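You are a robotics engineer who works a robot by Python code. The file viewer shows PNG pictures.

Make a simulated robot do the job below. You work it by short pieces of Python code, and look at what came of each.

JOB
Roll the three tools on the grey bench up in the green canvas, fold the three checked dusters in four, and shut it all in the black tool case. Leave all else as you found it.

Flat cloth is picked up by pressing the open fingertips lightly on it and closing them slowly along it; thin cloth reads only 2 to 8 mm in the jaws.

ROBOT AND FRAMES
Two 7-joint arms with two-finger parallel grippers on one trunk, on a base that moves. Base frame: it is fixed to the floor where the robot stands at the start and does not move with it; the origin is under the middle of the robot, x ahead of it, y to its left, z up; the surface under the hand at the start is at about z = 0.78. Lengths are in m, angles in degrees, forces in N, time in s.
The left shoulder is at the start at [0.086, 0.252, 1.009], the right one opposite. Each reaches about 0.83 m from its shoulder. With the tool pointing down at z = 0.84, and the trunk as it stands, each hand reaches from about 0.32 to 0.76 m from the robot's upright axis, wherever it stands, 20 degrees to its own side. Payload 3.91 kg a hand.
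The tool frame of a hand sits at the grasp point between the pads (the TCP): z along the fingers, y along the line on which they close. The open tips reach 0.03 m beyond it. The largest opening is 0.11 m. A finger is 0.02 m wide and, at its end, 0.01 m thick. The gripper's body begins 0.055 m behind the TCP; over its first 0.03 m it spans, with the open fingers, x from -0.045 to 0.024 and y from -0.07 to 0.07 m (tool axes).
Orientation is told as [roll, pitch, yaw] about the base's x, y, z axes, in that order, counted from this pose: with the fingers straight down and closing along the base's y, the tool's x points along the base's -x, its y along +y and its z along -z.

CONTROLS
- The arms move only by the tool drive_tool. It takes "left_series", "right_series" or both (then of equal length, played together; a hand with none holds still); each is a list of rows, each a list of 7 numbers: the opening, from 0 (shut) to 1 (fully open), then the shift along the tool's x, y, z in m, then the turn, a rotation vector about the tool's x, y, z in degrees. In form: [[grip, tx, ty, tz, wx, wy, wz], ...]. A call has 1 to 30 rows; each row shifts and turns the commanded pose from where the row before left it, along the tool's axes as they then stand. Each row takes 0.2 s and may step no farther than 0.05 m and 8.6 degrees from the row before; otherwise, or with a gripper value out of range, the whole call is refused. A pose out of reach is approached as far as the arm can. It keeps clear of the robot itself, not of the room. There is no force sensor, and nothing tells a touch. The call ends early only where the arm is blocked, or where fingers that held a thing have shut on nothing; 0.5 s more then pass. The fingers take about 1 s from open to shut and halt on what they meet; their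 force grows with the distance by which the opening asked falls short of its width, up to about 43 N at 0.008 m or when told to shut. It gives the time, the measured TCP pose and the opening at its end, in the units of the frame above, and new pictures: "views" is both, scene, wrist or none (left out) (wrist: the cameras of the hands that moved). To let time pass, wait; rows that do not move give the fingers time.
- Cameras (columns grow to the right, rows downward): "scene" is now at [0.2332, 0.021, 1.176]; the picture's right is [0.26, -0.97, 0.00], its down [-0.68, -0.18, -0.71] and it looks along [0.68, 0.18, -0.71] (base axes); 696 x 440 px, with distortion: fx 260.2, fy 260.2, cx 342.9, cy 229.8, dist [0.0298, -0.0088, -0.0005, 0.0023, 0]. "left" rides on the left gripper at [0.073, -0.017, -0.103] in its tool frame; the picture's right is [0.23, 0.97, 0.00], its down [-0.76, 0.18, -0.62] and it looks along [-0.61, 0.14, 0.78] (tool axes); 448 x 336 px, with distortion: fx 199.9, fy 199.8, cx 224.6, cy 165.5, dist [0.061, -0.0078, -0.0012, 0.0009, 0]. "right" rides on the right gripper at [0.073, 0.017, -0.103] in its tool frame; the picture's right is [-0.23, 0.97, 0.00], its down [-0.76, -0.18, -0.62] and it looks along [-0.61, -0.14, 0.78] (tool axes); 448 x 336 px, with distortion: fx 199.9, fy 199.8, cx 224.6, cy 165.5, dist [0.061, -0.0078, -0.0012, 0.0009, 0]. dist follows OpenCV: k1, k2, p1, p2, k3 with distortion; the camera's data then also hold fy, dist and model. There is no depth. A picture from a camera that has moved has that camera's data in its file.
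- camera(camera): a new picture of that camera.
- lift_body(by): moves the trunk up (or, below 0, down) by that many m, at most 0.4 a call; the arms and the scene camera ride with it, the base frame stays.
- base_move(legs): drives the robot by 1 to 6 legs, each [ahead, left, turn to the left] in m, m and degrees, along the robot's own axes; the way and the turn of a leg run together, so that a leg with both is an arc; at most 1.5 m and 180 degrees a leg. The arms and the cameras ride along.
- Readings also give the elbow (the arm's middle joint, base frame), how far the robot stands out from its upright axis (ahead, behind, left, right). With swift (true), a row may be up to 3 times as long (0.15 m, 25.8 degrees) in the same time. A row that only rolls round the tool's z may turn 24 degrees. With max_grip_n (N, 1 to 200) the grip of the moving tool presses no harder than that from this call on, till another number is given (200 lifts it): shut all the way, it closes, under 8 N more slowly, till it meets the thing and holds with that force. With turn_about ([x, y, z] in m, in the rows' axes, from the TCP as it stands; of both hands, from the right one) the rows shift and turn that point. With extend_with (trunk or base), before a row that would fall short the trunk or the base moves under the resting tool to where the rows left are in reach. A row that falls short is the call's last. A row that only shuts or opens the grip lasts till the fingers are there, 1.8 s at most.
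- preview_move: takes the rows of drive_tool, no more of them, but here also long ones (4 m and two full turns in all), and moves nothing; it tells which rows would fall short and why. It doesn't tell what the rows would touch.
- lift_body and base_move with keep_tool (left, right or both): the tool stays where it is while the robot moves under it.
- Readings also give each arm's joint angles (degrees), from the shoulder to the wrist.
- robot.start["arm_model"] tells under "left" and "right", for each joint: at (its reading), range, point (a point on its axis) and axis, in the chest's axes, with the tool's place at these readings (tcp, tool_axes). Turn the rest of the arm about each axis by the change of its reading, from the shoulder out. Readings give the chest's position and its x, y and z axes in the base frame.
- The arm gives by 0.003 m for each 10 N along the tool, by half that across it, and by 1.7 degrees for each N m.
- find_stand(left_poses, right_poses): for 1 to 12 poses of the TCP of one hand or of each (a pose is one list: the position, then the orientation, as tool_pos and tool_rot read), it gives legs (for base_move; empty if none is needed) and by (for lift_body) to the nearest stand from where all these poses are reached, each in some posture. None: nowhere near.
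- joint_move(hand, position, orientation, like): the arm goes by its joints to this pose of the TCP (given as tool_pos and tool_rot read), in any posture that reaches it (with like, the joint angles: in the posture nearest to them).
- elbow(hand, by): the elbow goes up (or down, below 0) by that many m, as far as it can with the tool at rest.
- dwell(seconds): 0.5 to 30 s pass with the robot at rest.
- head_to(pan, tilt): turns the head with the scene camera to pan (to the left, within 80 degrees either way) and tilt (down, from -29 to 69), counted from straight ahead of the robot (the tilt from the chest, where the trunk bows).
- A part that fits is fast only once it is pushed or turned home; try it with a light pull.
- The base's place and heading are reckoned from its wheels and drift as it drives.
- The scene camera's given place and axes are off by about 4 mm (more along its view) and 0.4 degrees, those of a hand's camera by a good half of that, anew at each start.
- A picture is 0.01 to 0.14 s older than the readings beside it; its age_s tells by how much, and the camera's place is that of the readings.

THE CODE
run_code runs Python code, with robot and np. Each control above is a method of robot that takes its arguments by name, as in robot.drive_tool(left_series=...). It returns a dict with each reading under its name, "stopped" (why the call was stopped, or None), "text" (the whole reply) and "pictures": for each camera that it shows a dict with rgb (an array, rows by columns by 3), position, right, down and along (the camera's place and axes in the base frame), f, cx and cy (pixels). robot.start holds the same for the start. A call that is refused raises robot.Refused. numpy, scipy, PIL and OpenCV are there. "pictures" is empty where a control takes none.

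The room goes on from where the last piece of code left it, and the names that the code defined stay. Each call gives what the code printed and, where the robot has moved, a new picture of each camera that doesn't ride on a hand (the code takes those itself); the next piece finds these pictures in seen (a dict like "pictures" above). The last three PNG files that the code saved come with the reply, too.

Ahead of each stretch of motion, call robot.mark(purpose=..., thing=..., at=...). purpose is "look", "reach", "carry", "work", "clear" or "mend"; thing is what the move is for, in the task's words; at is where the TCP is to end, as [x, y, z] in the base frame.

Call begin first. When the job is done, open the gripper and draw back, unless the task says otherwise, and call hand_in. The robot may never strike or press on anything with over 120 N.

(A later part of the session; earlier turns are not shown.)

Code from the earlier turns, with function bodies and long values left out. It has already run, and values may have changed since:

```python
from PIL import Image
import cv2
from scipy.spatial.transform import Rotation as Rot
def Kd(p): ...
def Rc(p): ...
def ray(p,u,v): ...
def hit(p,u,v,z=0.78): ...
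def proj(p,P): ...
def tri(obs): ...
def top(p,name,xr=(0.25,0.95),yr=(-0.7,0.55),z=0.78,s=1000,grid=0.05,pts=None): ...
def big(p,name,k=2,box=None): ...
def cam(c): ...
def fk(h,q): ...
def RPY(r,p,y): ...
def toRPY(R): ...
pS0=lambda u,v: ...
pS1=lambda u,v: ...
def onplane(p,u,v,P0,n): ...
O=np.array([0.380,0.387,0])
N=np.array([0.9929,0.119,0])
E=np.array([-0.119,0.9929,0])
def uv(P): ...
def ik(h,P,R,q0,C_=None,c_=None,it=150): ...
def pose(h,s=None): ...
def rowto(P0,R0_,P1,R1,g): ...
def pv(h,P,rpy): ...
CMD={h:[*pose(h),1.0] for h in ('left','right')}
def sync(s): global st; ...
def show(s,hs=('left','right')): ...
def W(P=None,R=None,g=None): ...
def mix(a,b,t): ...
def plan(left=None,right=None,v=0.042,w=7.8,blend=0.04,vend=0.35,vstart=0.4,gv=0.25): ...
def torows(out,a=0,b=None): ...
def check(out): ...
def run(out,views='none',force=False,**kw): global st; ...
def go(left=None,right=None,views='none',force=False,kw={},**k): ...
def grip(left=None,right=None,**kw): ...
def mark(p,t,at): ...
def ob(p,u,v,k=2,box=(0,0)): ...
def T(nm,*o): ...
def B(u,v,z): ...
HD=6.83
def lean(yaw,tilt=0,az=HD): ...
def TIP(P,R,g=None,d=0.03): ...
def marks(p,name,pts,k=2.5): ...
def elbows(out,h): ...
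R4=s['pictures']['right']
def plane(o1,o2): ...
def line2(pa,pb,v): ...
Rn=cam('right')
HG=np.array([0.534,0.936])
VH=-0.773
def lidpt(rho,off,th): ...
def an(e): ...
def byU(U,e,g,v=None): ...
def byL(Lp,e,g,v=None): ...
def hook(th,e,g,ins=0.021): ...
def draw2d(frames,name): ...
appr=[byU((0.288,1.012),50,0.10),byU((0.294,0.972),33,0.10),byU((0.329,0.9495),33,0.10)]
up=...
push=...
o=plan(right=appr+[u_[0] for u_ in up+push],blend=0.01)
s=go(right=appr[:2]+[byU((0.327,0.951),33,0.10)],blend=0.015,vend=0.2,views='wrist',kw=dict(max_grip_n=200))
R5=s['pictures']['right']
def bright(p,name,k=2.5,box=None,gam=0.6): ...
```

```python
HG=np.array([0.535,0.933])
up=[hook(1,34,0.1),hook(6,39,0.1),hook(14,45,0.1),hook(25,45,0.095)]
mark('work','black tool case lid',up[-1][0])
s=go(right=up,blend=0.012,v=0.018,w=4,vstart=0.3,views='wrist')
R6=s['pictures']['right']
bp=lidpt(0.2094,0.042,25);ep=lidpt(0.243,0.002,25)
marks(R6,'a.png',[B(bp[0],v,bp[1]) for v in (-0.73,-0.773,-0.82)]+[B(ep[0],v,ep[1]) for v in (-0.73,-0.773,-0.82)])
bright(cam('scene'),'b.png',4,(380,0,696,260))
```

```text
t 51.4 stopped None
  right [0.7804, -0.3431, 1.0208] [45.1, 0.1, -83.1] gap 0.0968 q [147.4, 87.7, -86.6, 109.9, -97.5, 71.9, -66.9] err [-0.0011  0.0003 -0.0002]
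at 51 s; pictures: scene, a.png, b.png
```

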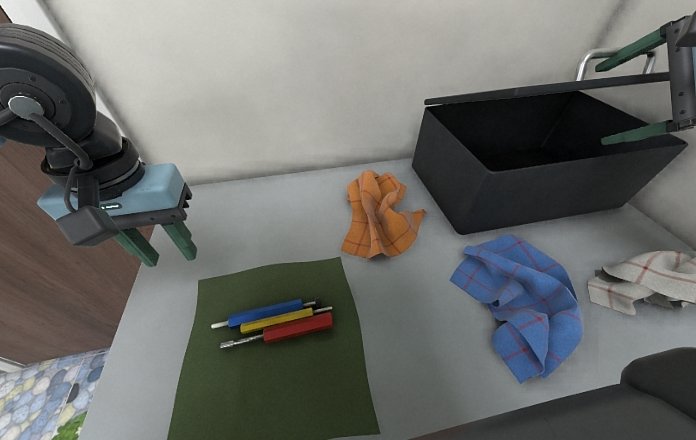

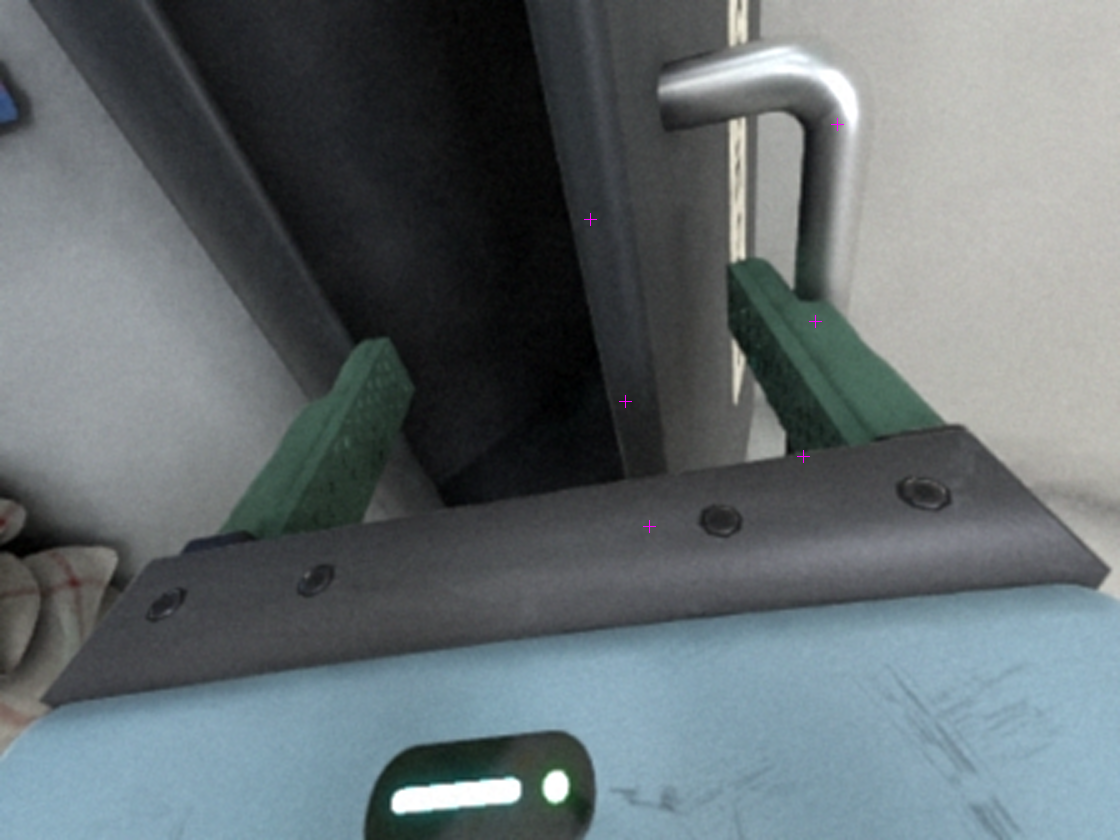

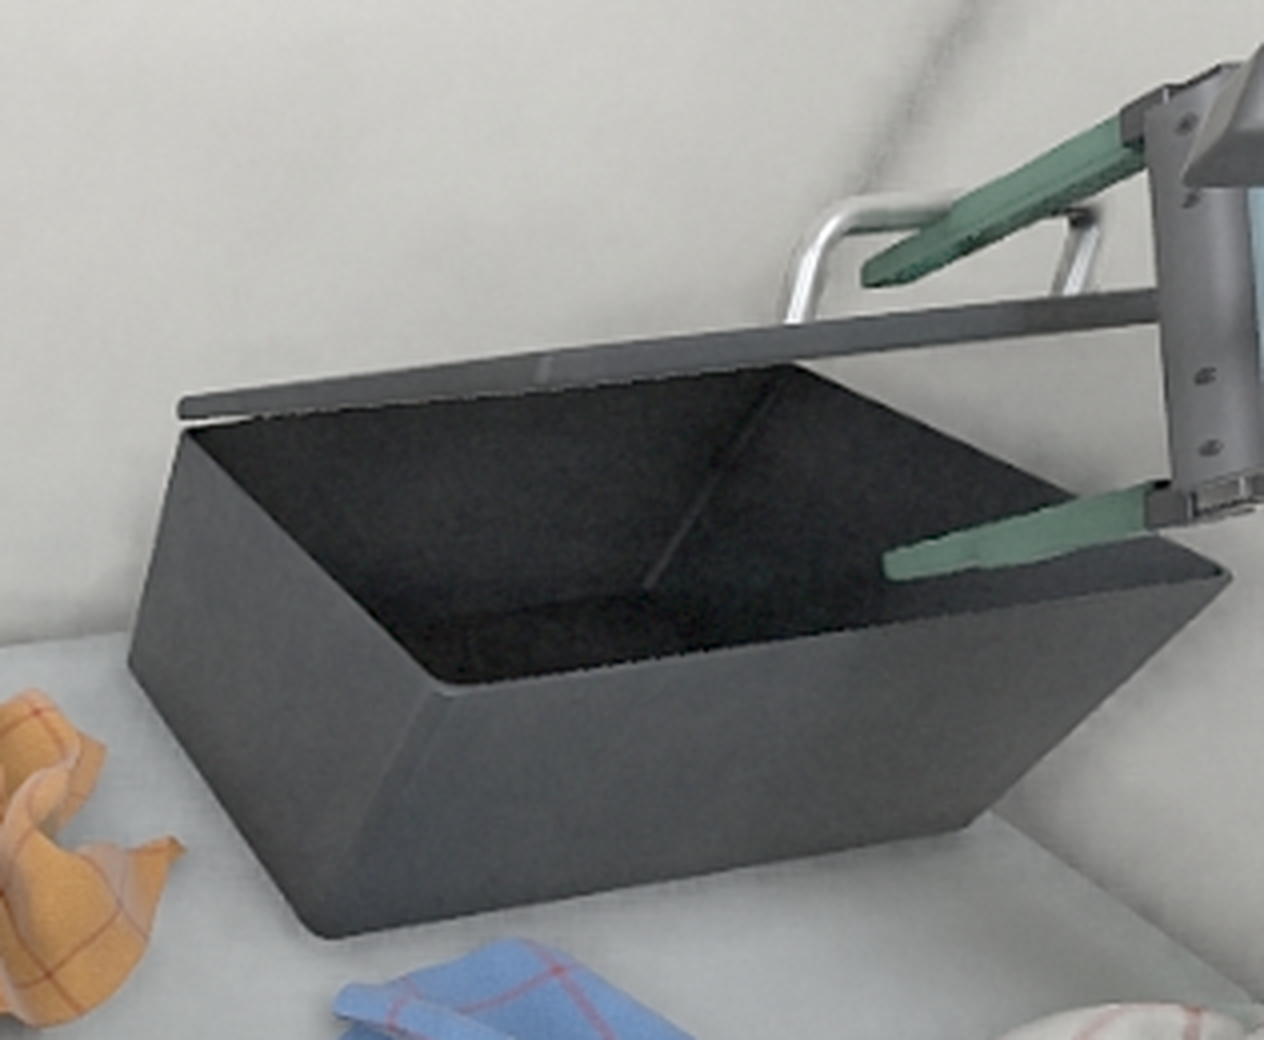

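```python
up=[hook(35,45,0.065),hook(45,45,0.036),byL(lidpt(0.214,-0.004,48),44,0.036)]
mark('work','black tool case lid',up[-1][0])
s=go(right=up,blend=0.012,v=0.02,w=4,gv=0.1,views='wrist')
R7=s['pictures']['right']
bp=lidpt(0.2094,0.042,48);ep=lidpt(0.243,0.002,48)
marks(R7,'a.png',[B(bp[0],v,bp[1]) for v in (-0.73,-0.773,-0.82)]+[B(ep[0],v,ep[1]) for v in (-0.73,-0.773,-0.82)])
```

```text
t 53.6 stopped None
  right [0.8489, -0.3349, 1.1235] [46.0, 0.1, -83.3] gap 0.0362 q [151.5, 69.5, -80.4, 86.2, -96.1, 80.6, -73.4] err [-0.0001  0.0004  0.0004]
at 54 s; pictures: scene, a.png
```

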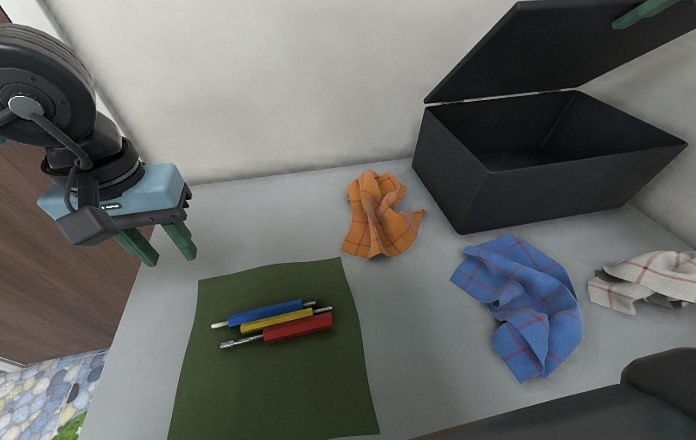

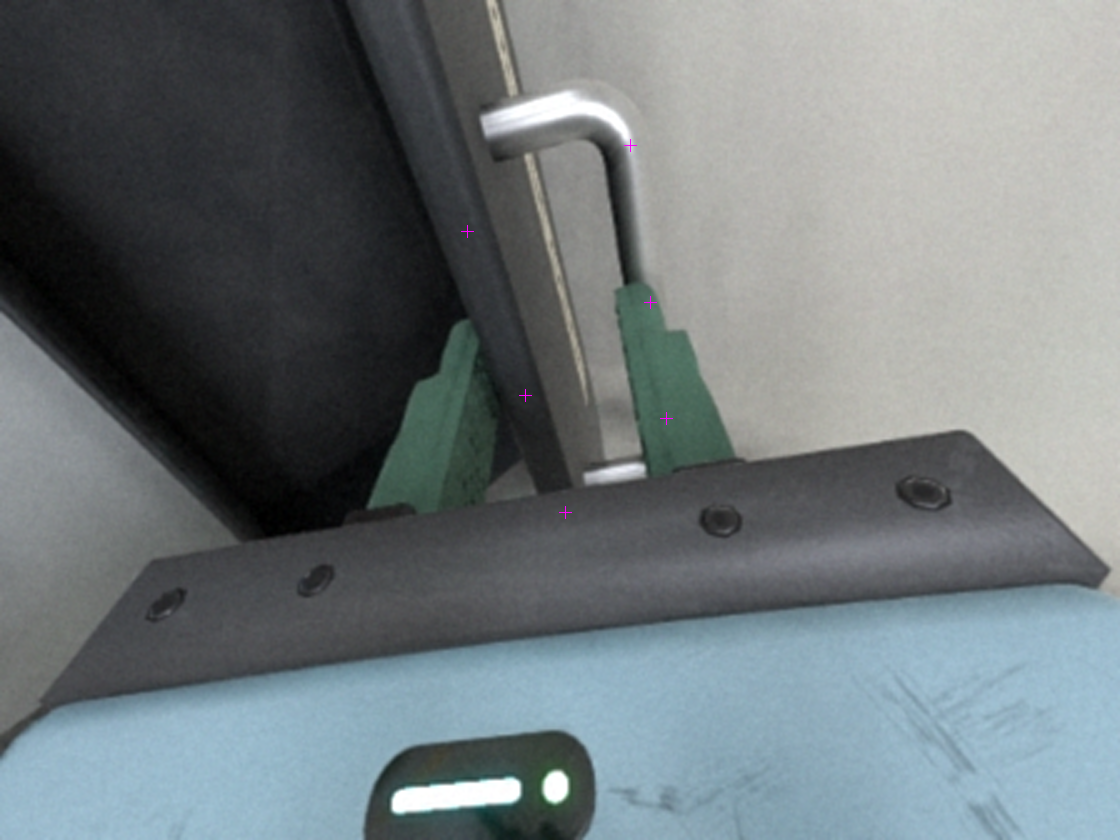

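```python
up=[byL(lidpt(0.221,-0.004,53),40,0.036),byL(lidpt(0.216,-0.004,64),31,0.052),byL(lidpt(0.212,-0.004,76),25,0.058),byL(lidpt(0.21,-0.004,88),20,0.058)]
mark('work','black tool case lid',up[-1][0])
s=go(right=up,blend=0.02,v=0.022,w=5,gv=0.1,vend=0.25,views='wrist')
R8=s['pictures']['right']
bp=lidpt(0.2094,0.042,88);ep=lidpt(0.243,0.002,88)
marks(R8,'a.png',[B(bp[0],v,bp[1]) for v in (-0.73,-0.773,-0.82)]+[B(ep[0],v,ep[1]) for v in (-0.73,-0.773,-0.82)])
```

```text
t 55.6 stopped None
  right [0.9735, -0.3199, 1.1802] [70.1, -0.2, -83.2] gap 0.0575 q [144.4, 56.6, -75.9, 66.7, -104.7, 52.7, -78.8] err [-0.0003  0.0005 -0.    ]
at 56 s; pictures: scene, a.png
```

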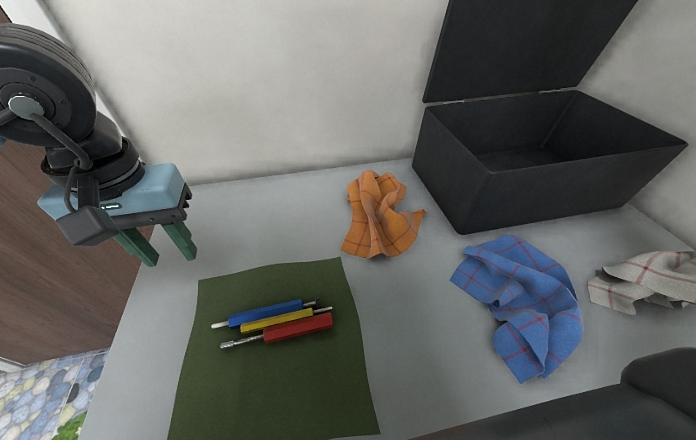

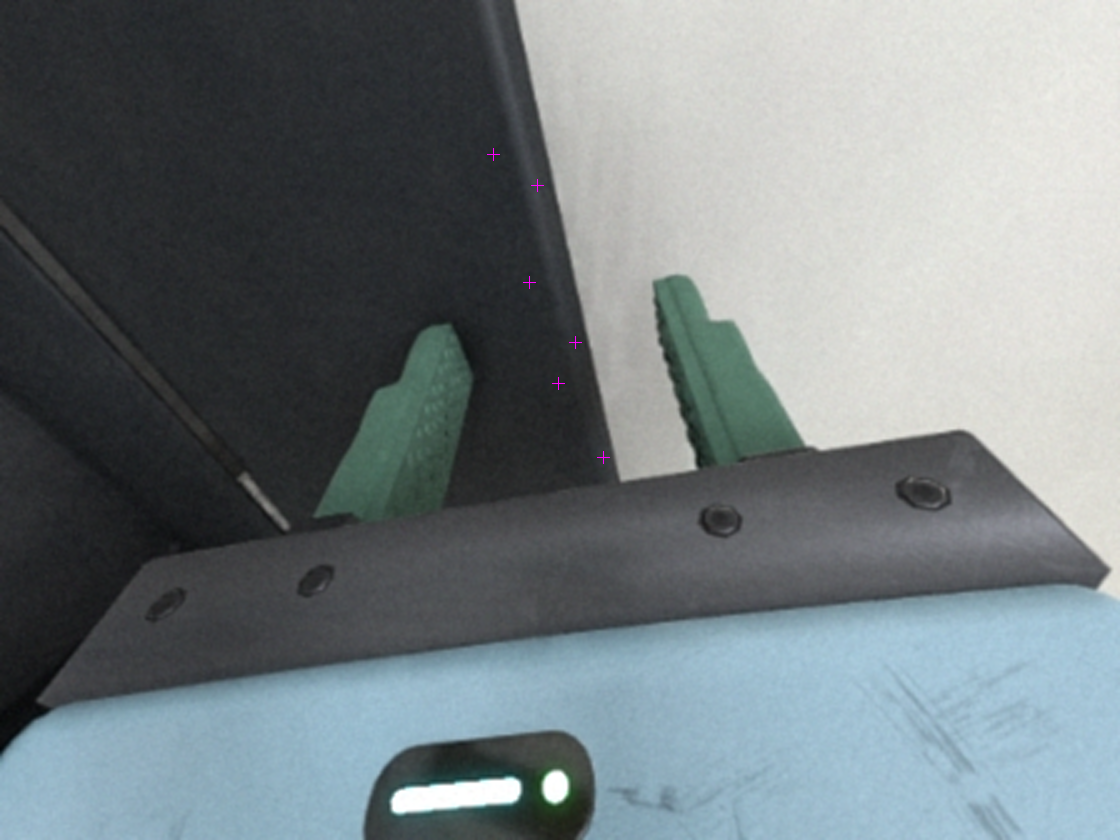

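```python
mark('work','black tool case lid',byL(lidpt(0.21,-0.004,91.5),19,0.058)[0])
s=go(right=[byL(lidpt(0.21,-0.004,91.5),19,0.058)],v=0.007)
Sa=cam('scene')
mark('clear','black tool case lid',byL(lidpt(0.21,-0.004,83),20,0.058)[0])
s=go(right=[byL(lidpt(0.21,-0.004,83),20,0.058)],v=0.015,views='wrist')
Sb=cam('scene')
def lidangle(p):
    g=cv2.cvtColor(p['rgb'],cv2.COLOR_RGB2GRAY).astype(float); best=[]
    for rho in (0.10,0.13,0.16):
        ths=np.arange(60,110,0.2); q=proj(p,[B(lidpt(rho,0.0075,t)[0],-0.582,lidpt(rho,0.0075,t)[1]) for t in ths]).astype(np.float32)
        val=cv2.remap(g.astype(np.float32),q[None,:,0],q[None,:,1],cv2.INTER_LINEAR)[0]; best.append(ths[np.argmax(np.diff(val)*(val[:-1]>1))])
    return best
print(lidangle(Sa),lidangle(Sb))
big(s['pictures']['right'],'a.png')
```

```text
t 56.6 stopped None
  right [0.9863, -0.3188, 1.1797] [70.9, 0.0, -83.2] gap 0.0575 q [143.7, 54.7, -75.6, 63.3, -104.4, 50.9, -80.3] err [ 0.0004  0.0001 -0.0005]
t 57.8 stopped None
  right [0.9553, -0.3222, 1.178] [70.2, 0.2, -83.3] gap 0.0575 q [144.0, 60.1, -75.3, 72.4, -105.7, 53.8, -75.8] err [-0.0004  0.0003 -0.0005]
[np.float64(94.20000000000049), np.float64(93.00000000000047), np.float64(91.60000000000045)] [np.float64(94.60000000000049), np.float64(93.00000000000047), np.float64(92.00000000000045)]
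at 58 s; pictures: scene, a.png
```

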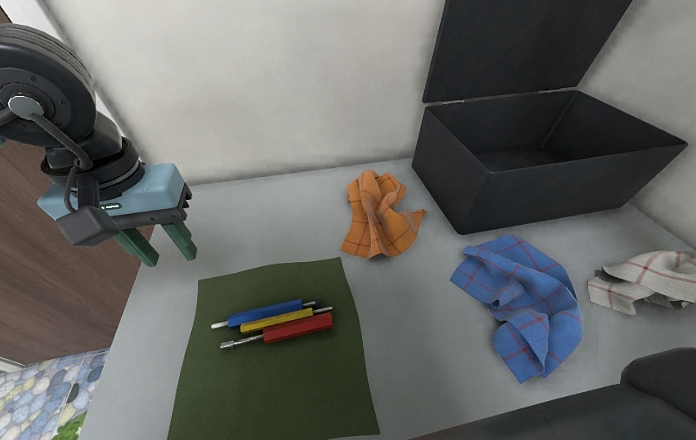

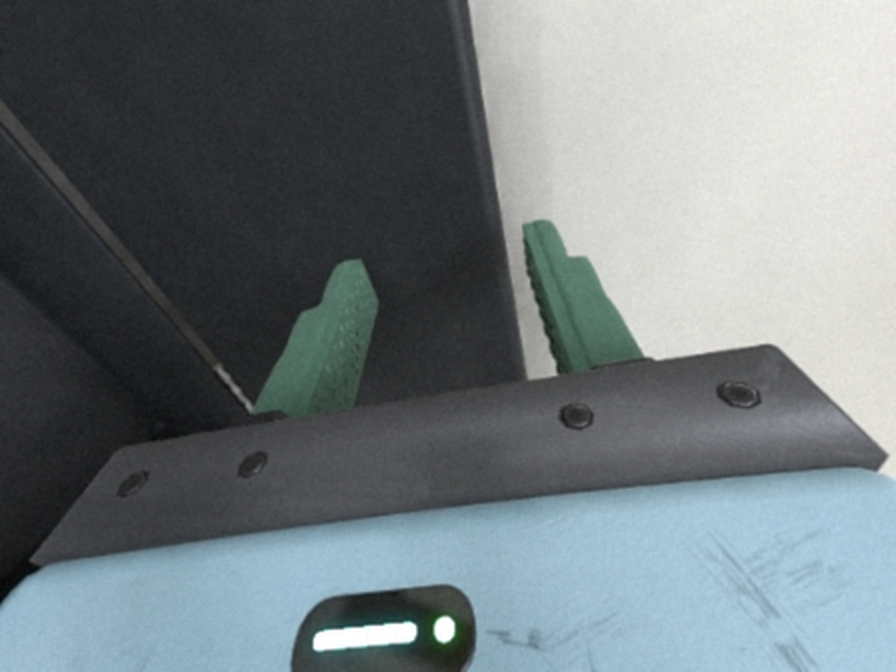

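```python
mark('reach','green canvas',B(0.40,-0.385,0.91))
o=plan(right=[TIP(B(0.42,-0.72,1.11),lean(HD-70,50)),TIP(B(0.38,-0.48,0.98),lean(HD-25,15)),TIP(B(0.40,-0.385,0.88),lean(HD),0.38)],
       left=[TIP(B(0.32,-0.13,0.88),lean(HD)),TIP(B(0.37,-0.15,0.88),lean(HD)),TIP(B(0.40,-0.165,0.88),lean(HD),0.38)],blend=0.1)
print(check(o)); s=run(o)
mark('reach','green canvas',B(0.26,-0.33,0.91))
s=robot.base_move(legs=[[-0.135,0.057,0.3]]); print(s['text']); sync(s)
s=robot.head_to(pan=0,tilt=52); sync(s)
S8=s['pictures']['scene'];L8=cam('left');R8=cam('right')
def topb(p,name,ur=(0.0,0.58),vr=(-0.62,0.0),z=0.783,s=2000,grid=0.02,pts=None,gam=None):
    us=np.arange(ur[1],ur[0],-1/s); vs=np.arange(vr[1],vr[0],-1/s); U,V=np.meshgrid(us,vs,indexing='ij')
    P=O+U.reshape(-1,1)*N+V.reshape(-1,1)*E+np.array([0,0,z]); q=proj(p,P).astype(np.float32)
    im=np.ascontiguousarray(cv2.remap(p['rgb'],q[:,0].reshape(U.shape),q[:,1].reshape(U.shape),cv2.INTER_CUBIC))
    if gam: im=np.clip((im/255.)**gam*255,0,255).astype(np.uint8)
    if grid:
        ov=im.copy(); gu=np.arange(np.ceil(ur[0]/grid)*grid,ur[1],grid); gv=np.arange(np.ceil(vr[0]/grid)*grid,vr[1],grid)
        for x in gu: r_=int(round((ur[1]-x)*s)); cv2.line(ov,(0,r_),(im.shape[1],r_),(255,255,255),1)
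        for y in gv: c_=int(round((vr[1]-y)*s)); cv2.line(ov,(c_,0),(c_,im.shape[0]),(255,255,255),1)
        im=cv2.addWeighted(ov,0.2,im,0.8,0)
        for x in gu: cv2.putText(im,'%.2f'%x,(0,int(round((ur[1]-x)*s))-2),0,0.38,(255,255,0),1)
        for y in gv: cv2.putText(im,('%.2f'%-y)[1:],(int(round((vr[1]-y)*s))-10,10),0,0.38,(255,255,0),1)
    if pts is not None:
        for q in pts: cv2.circle(im,(int((vr[1]-q[1])*s),int((ur[1]-q[0])*s)),4,(255,0,255),1)
    if name: Image.fromarray(im).save(name)
    return im
k=dict(ur=(0,0.36),vr=(-0.42,-0.04),s=2500)
topb(S8,'a.png',**k);topb(L8,'b.png',**k);topb(R8,'c.png',**k)
```

```text
every row is in reach
t 61.6 stopped None
  left [0.798, 0.2704, 0.9096] [-0.2, 0.2, 6.7] gap 0.0415 q [136.9, 19.8, -93.7, 71.7, -79.3, 93.7, -127.9] err [ 0.0012 -0.0004 -0.0004]
  right [0.8231, 0.0523, 0.9084] [0.1, 0.1, 6.8] gap 0.0415 q [134.0, 19.0, -88.7, 71.3, -83.3, 96.5, -127.4] err [ 0.0001 -0.     -0.0016]
time: 63.5
left_tool_pos: [0.6592, 0.3137, 0.9095]
left_tool_rot: [-0.3, 0.1, 7.0]
left_finger_gap: 0.0415
left_joint angles: [136.9, 19.8, -93.7, 71.8, -79.3, 93.7, -127.9]
left_elbow: [0.422, 0.511, 1.074]
right_tool_pos: [0.6853, 0.0954, 0.909]
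right_tool_rot: [0.2, 0.0, 6.9]
right_finger_gap: 0.0415
right_joint angles: [134.0, 19.0, -88.7, 71.4, -83.3, 96.5, -127.3]
right_elbow: [0.5051, -0.153, 1.06]
trunk travel left (down, up): [-0.27, 0.245]
robot x, y, heading: [0.06, 0.126, 6.9]
stands out: [0.67, 0.32, 0.41, 0.4]
chest position: [0.1317, 0.137, 1.0215]
chest axes: [[0.8113, 0.0971, -0.5765], [-0.1187, 0.9929, 0.0001], [0.5725, 0.0684, 0.8171]]
head pan, tilt: [-12.0, 48.0]
at 65 s; pictures: scene, a.png, b.png, c.png
```

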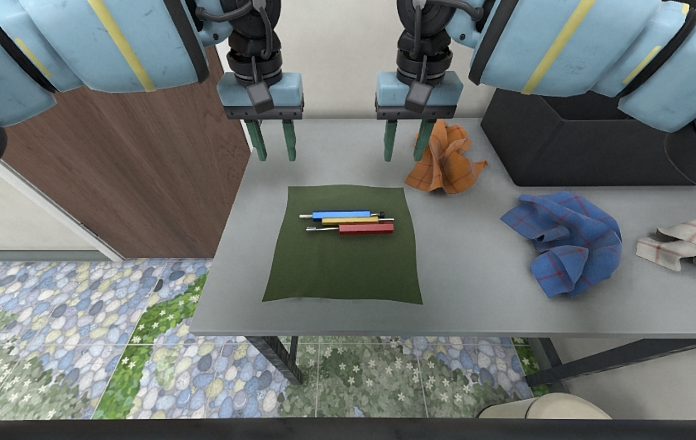

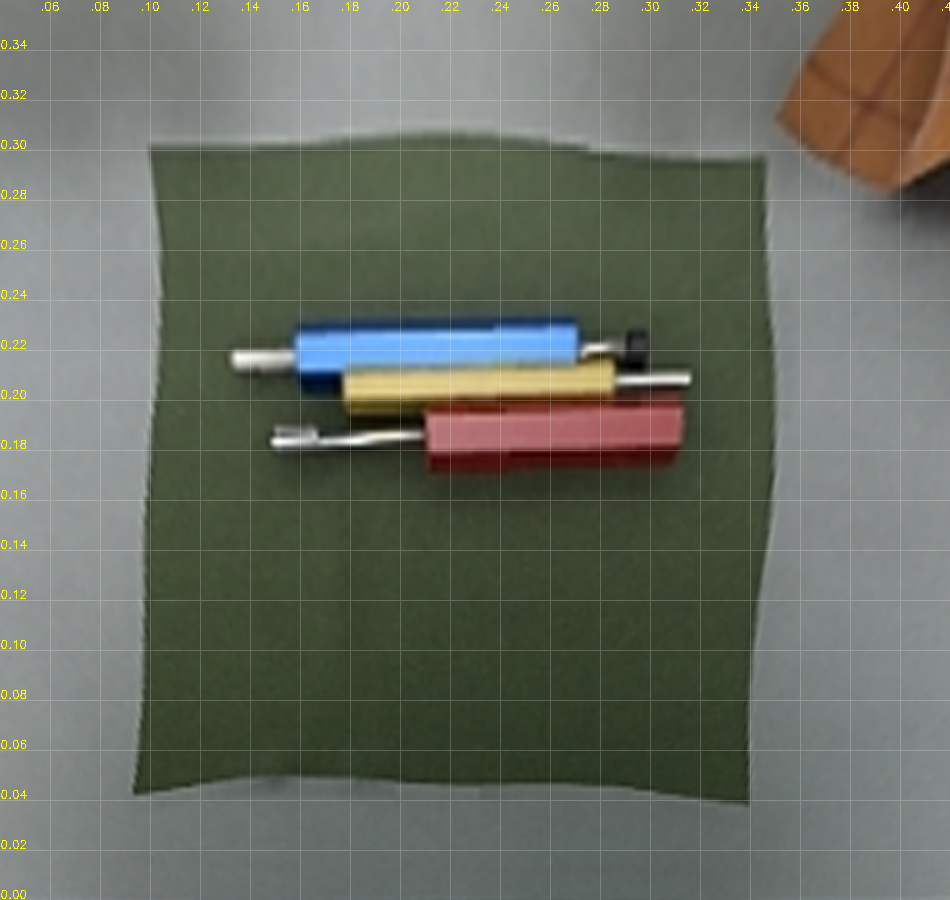

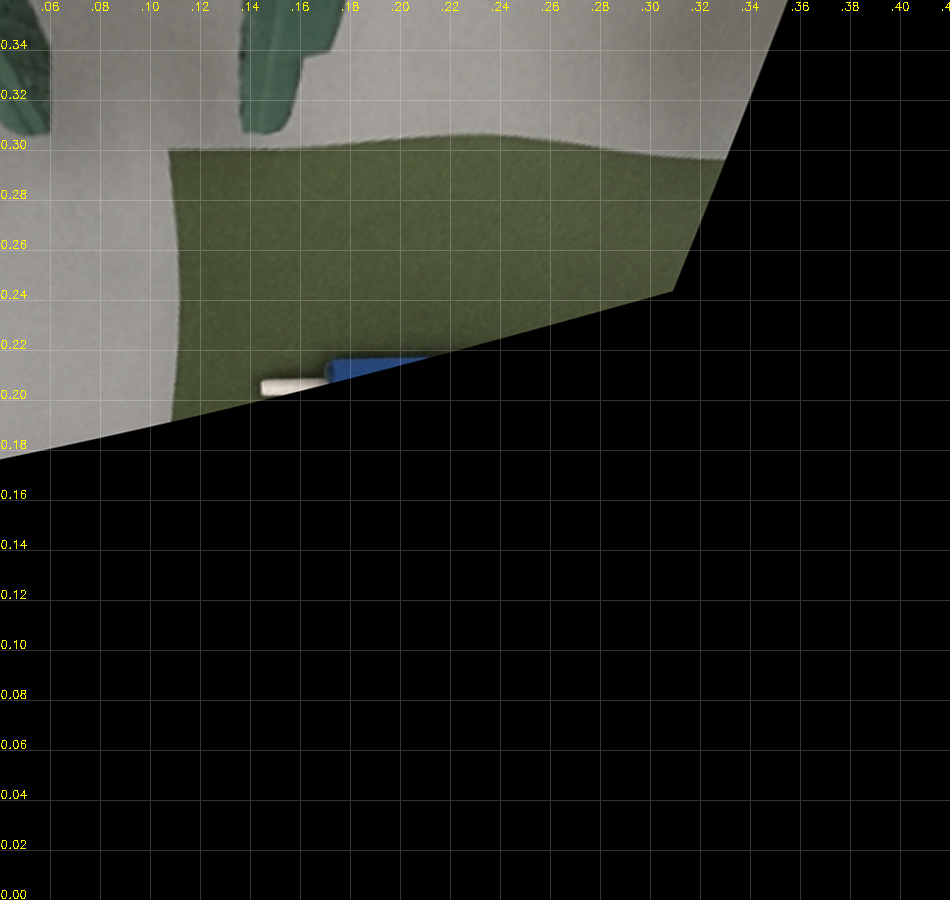

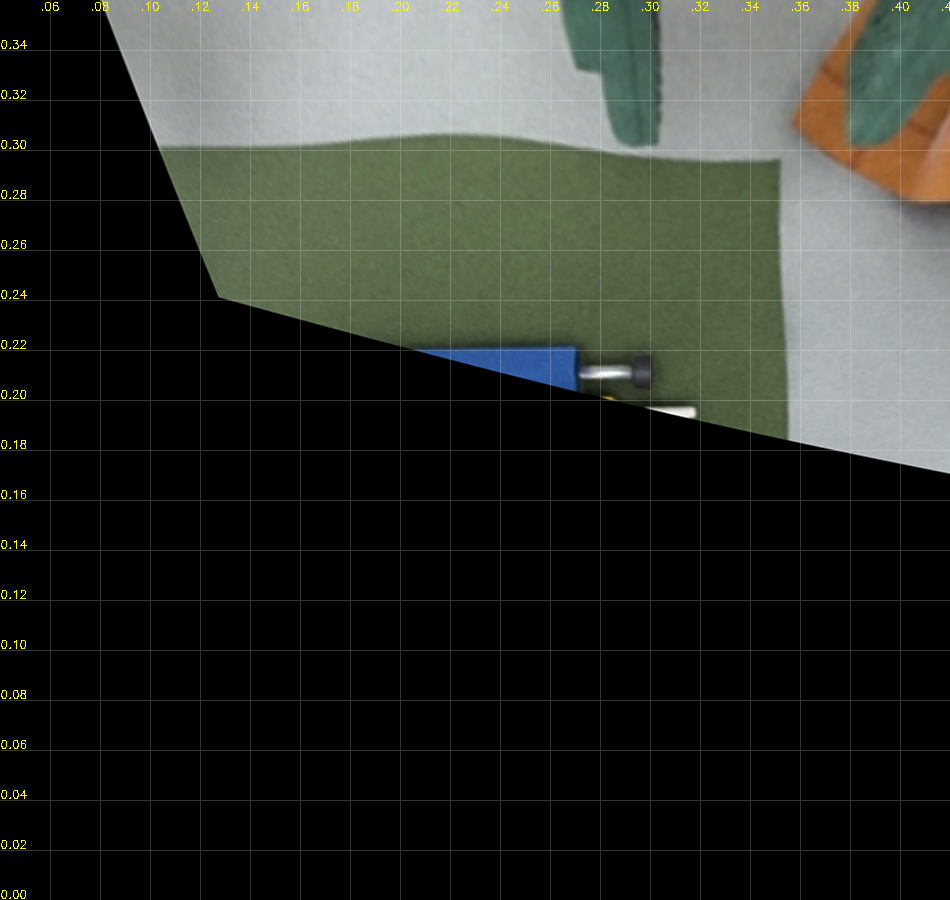

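```python
def tiltR(t,az): a=np.radians(az); return Rot.from_rotvec(np.array([np.sin(a),-np.cos(a),0])*np.radians(t)).as_matrix()
def ori(yaw=0,fwd=0,lft=0): return tiltR(fwd,HD)@tiltR(lft,HD+90)@RPY(0,0,HD+yaw)   # fingers point ahead by fwd, to the left by lft
def H(u,v,z,yaw=0,fwd=0,lft=0,g=None): return TIP(B(u,v,z),ori(yaw,fwd,lft),g)
def closing(h,shift,n=6,g1=0.0):
    P,R,g=CMD[h]; return [[P+np.array(shift)*(i+1)/n,R,g+(g1-g)*(i+1)/n] for i in range(n)]+[[P+np.array(shift),R,g1]]*2
g0=0.04/0.11
o=plan(left=[H(0.291,-0.1315,0.815,g=g0),H(0.291,-0.1315,0.7818,g=g0),H(0.291,-0.1515,0.7818)],right=[H(0.287,-0.328,0.815,g=g0),H(0.287,-0.328,0.7805,g=g0),H(0.287,-0.308,0.7805)])
print(check(o))
mark('reach','green canvas',H(0.291,-0.1315,0.7818)[0])
s=go(left=[H(0.291,-0.1315,0.815,g=g0),H(0.291,-0.1315,0.7818,g=g0)],right=[H(0.287,-0.328,0.815,g=g0),H(0.287,-0.328,0.7805,g=g0)],v=0.03,vend=0.2,blend=0.02,views='wrist',kw=dict(max_grip_n=200))
def both(s,name='a.png',k=2):
    ims=[cv2.resize(s['pictures'][h]['rgb'][:240],None,fx=k,fy=k,interpolation=cv2.INTER_CUBIC) for h in ('right','left') if h in s['pictures']]
    Image.fromarray(np.hstack(ims)[::-1,::-1]).save(name)
both(s)
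```

```text
every row is in reach
t 66.4 stopped None
  left [0.6842, 0.291, 0.8135] [-0.3, -0.2, 6.8] gap 0.0395 q [127.9, 13.9, -96.5, 63.9, -85.0, 85.6, -130.3] err [-0.0004 -0.0001  0.0017]
  right [0.7035, 0.0954, 0.8104] [0.0, 0.0, 6.9] gap 0.0385 q [125.2, 17.7, -92.0, 67.4, -89.2, 88.2, -130.4] err [-0.0005 -0.0001 -0.0001]
at 66 s; pictures: scene, a.png
```

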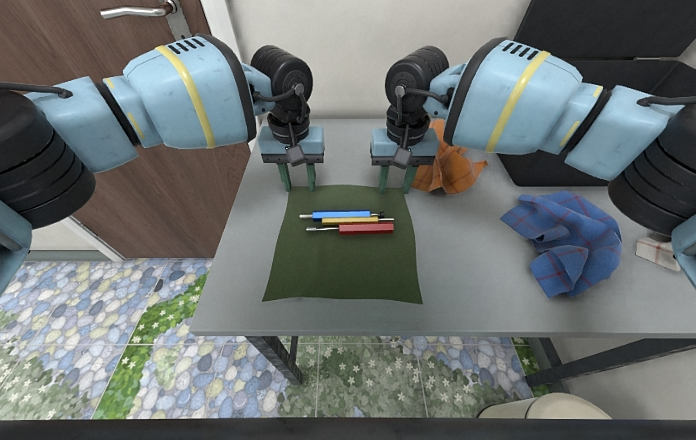

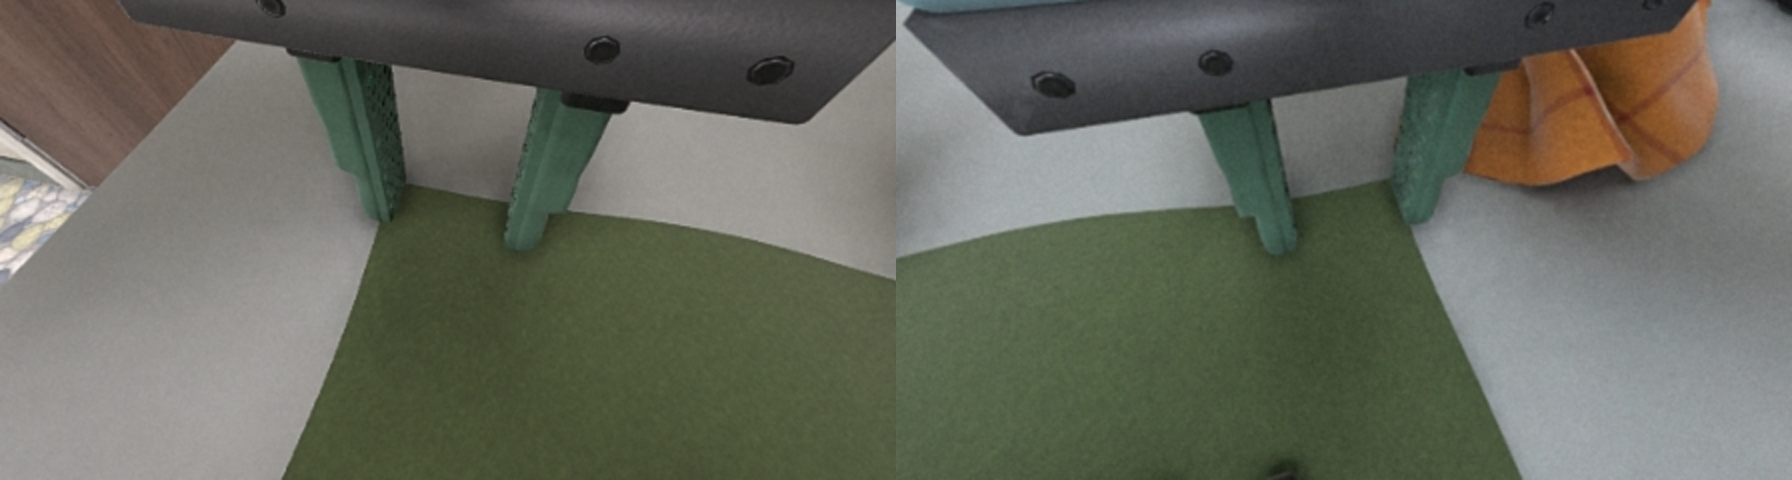

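```python
mark('work','green canvas',H(0.291,-0.1505,0.7818)[0])
dz=np.array([0,0,-0.0015])
cl=closing('left',-0.019*E); cr=[[p+dz,R,g] for p,R,g in closing('right',0.019*E)]
s=run({'left':[list(CMD['left'])]+cl,'right':[[CMD['right'][0]+dz,CMD['right'][1],CMD['right'][2]]]+cr},views='wrist')
both(s)
```

```text
t 68.3 stopped None
  left [0.6868, 0.2725, 0.8133] [0.2, -0.2, 6.8] gap 0.002 q [127.8, 10.7, -96.5, 61.3, -85.1, 86.0, -129.7] err [-0.      0.0003  0.0015]
  right [0.7013, 0.114, 0.8098] [0.1, -0.1, 6.9] gap 0.0085 q [125.1, 15.0, -91.9, 65.6, -89.3, 88.1, -129.5] err [-0.0004 -0.0003  0.0008]
at 68 s; pictures: scene, a.png
```

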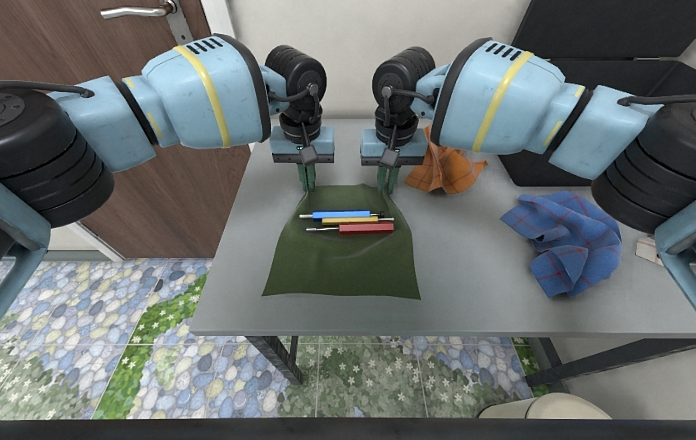

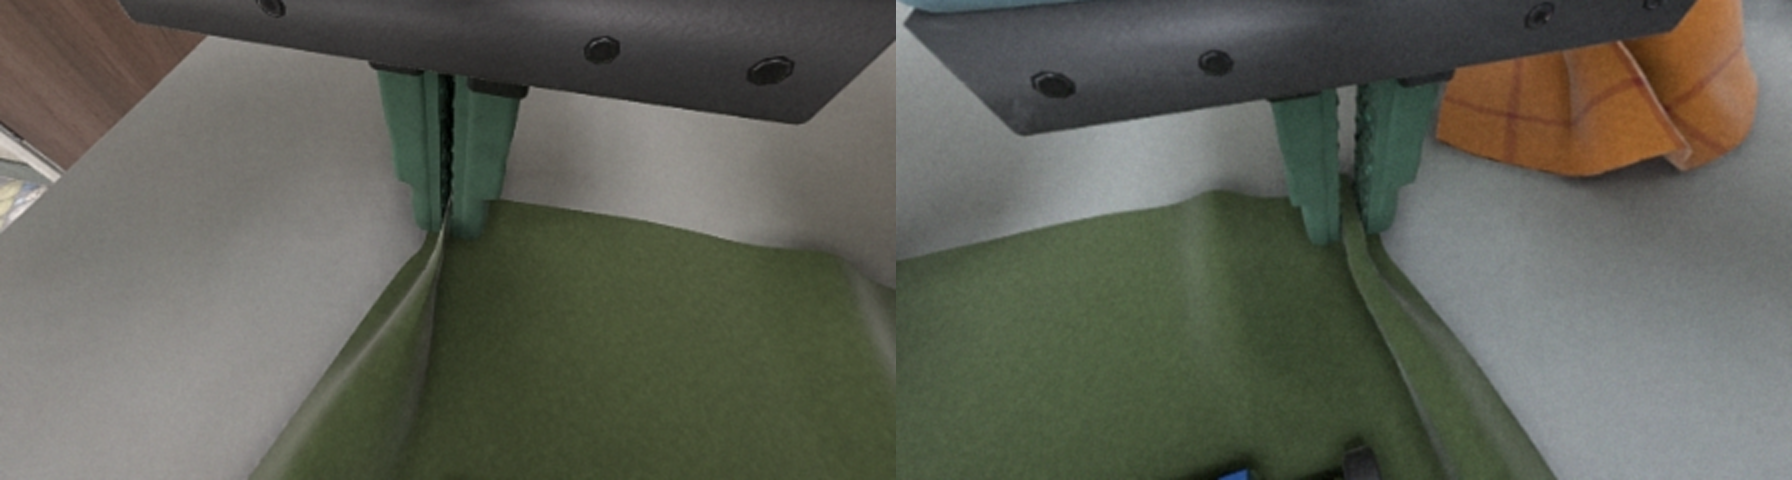

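```python
arc=[(0.284,0.805,8,3),(0.264,0.832,20,6),(0.222,0.850,35,8),(0.184,0.836,46,8),(0.162,0.808,50,8)]
o=plan(left=[H(u+0.002,-0.147,z+0.001,0,f,-r_) for u,z,f,r_ in arc],right=[H(u-0.001,-0.312,z-0.001,0,f,r_) for u,z,f,r_ in arc],v=0.02,w=5,blend=0.02)
print(check(o))
mark('work','green canvas',o['left'][-1][0])
s=run(o,views='wrist'); both(s); big(cam('scene'),'b.png',5,(230,130,470,320))
```

```text
every row is in reach
t 71.5 stopped None
  left [0.5372, 0.2619, 0.828] [-8.3, -49.9, 7.2] gap 0.002 q [129.8, 30.9, -107.6, 134.3, -148.6, 83.9, -70.3] err [-0.     -0.0001 -0.0001]
  right [0.5546, 0.0892, 0.8261] [8.0, -50.0, 7.0] gap 0.0085 q [123.0, 36.9, -101.9, 136.9, -151.6, 85.5, -77.1] err [-0.0003 -0.0003  0.    ]
at 72 s; pictures: scene, a.png, b.png
```

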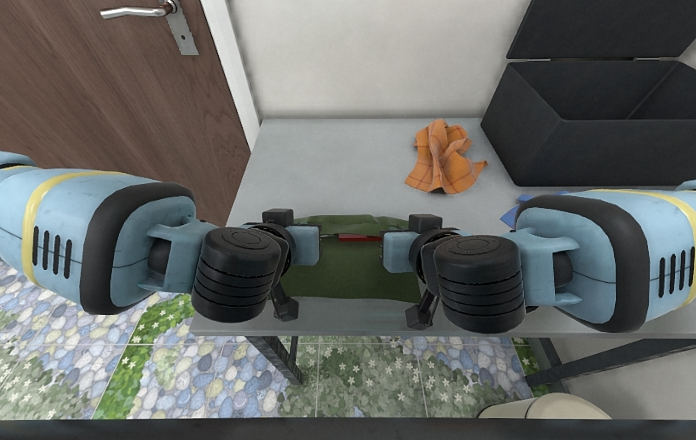

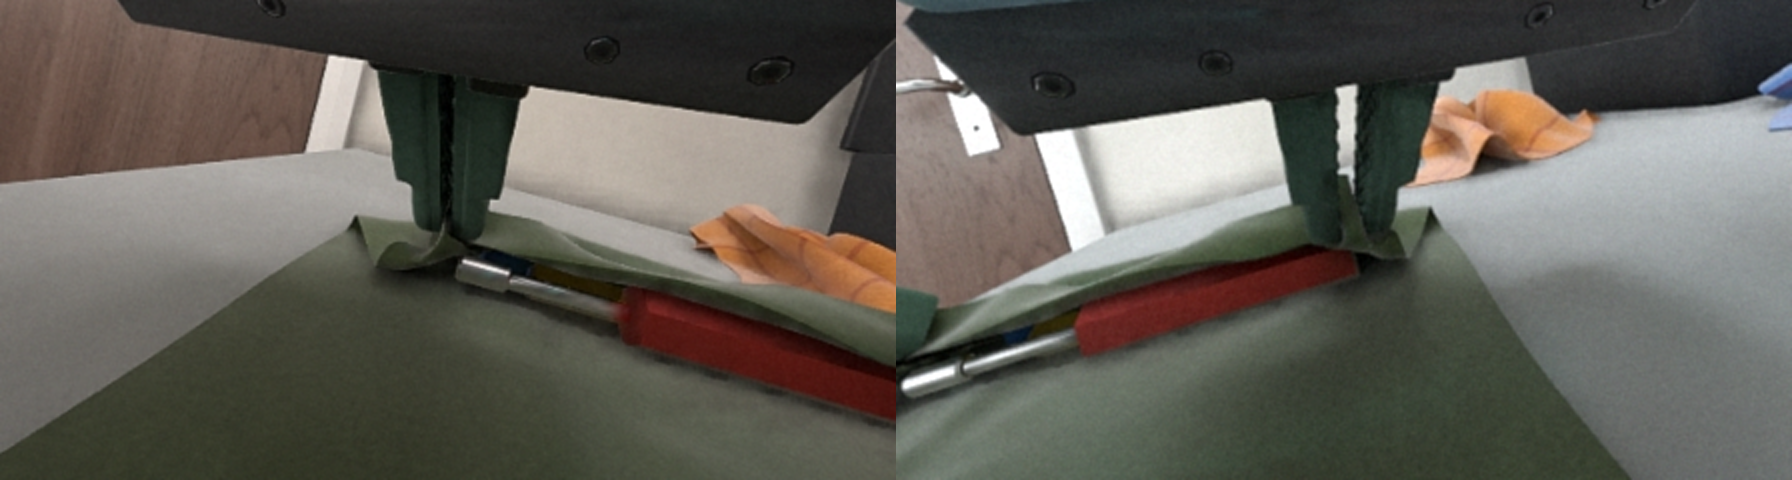

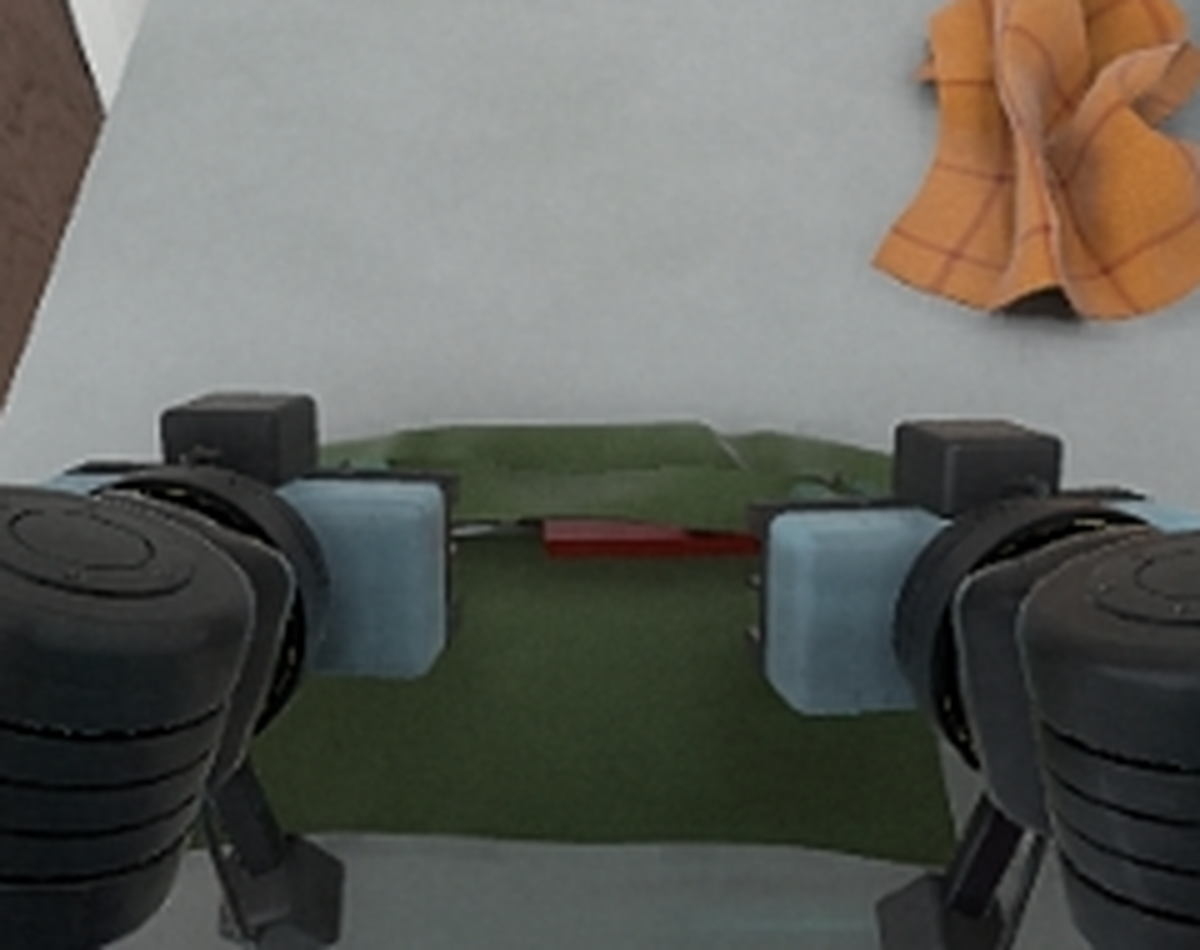

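```python
Lx=cam('left');Rx=cam('right');Sx=cam('scene')
def up(p,box,k=5,gam=0.7):
    im=np.clip((p['rgb']/255.)**gam*255,0,255).astype(np.uint8)[box[1]:box[3],box[0]:box[2]]
    return cv2.resize(im,None,fx=k,fy=k,interpolation=cv2.INTER_CUBIC)
Image.fromarray(np.vstack([up(Lx,(0,40,300,170))[::-1,::-1],up(Rx,(148,40,448,170))[::-1,::-1]])).save('a.png')
topb(Sx,'b.png',ur=(0.02,0.28),vr=(-0.38,-0.08),z=0.806,s=3500,gam=0.7)
print(uv(Lx['position']),uv(Rx['position']))
```

```text
[ 0.0151 -0.1463  0.8394] [ 0.0108 -0.3147  0.8372]
at 72 s; pictures: a.png, b.png
```

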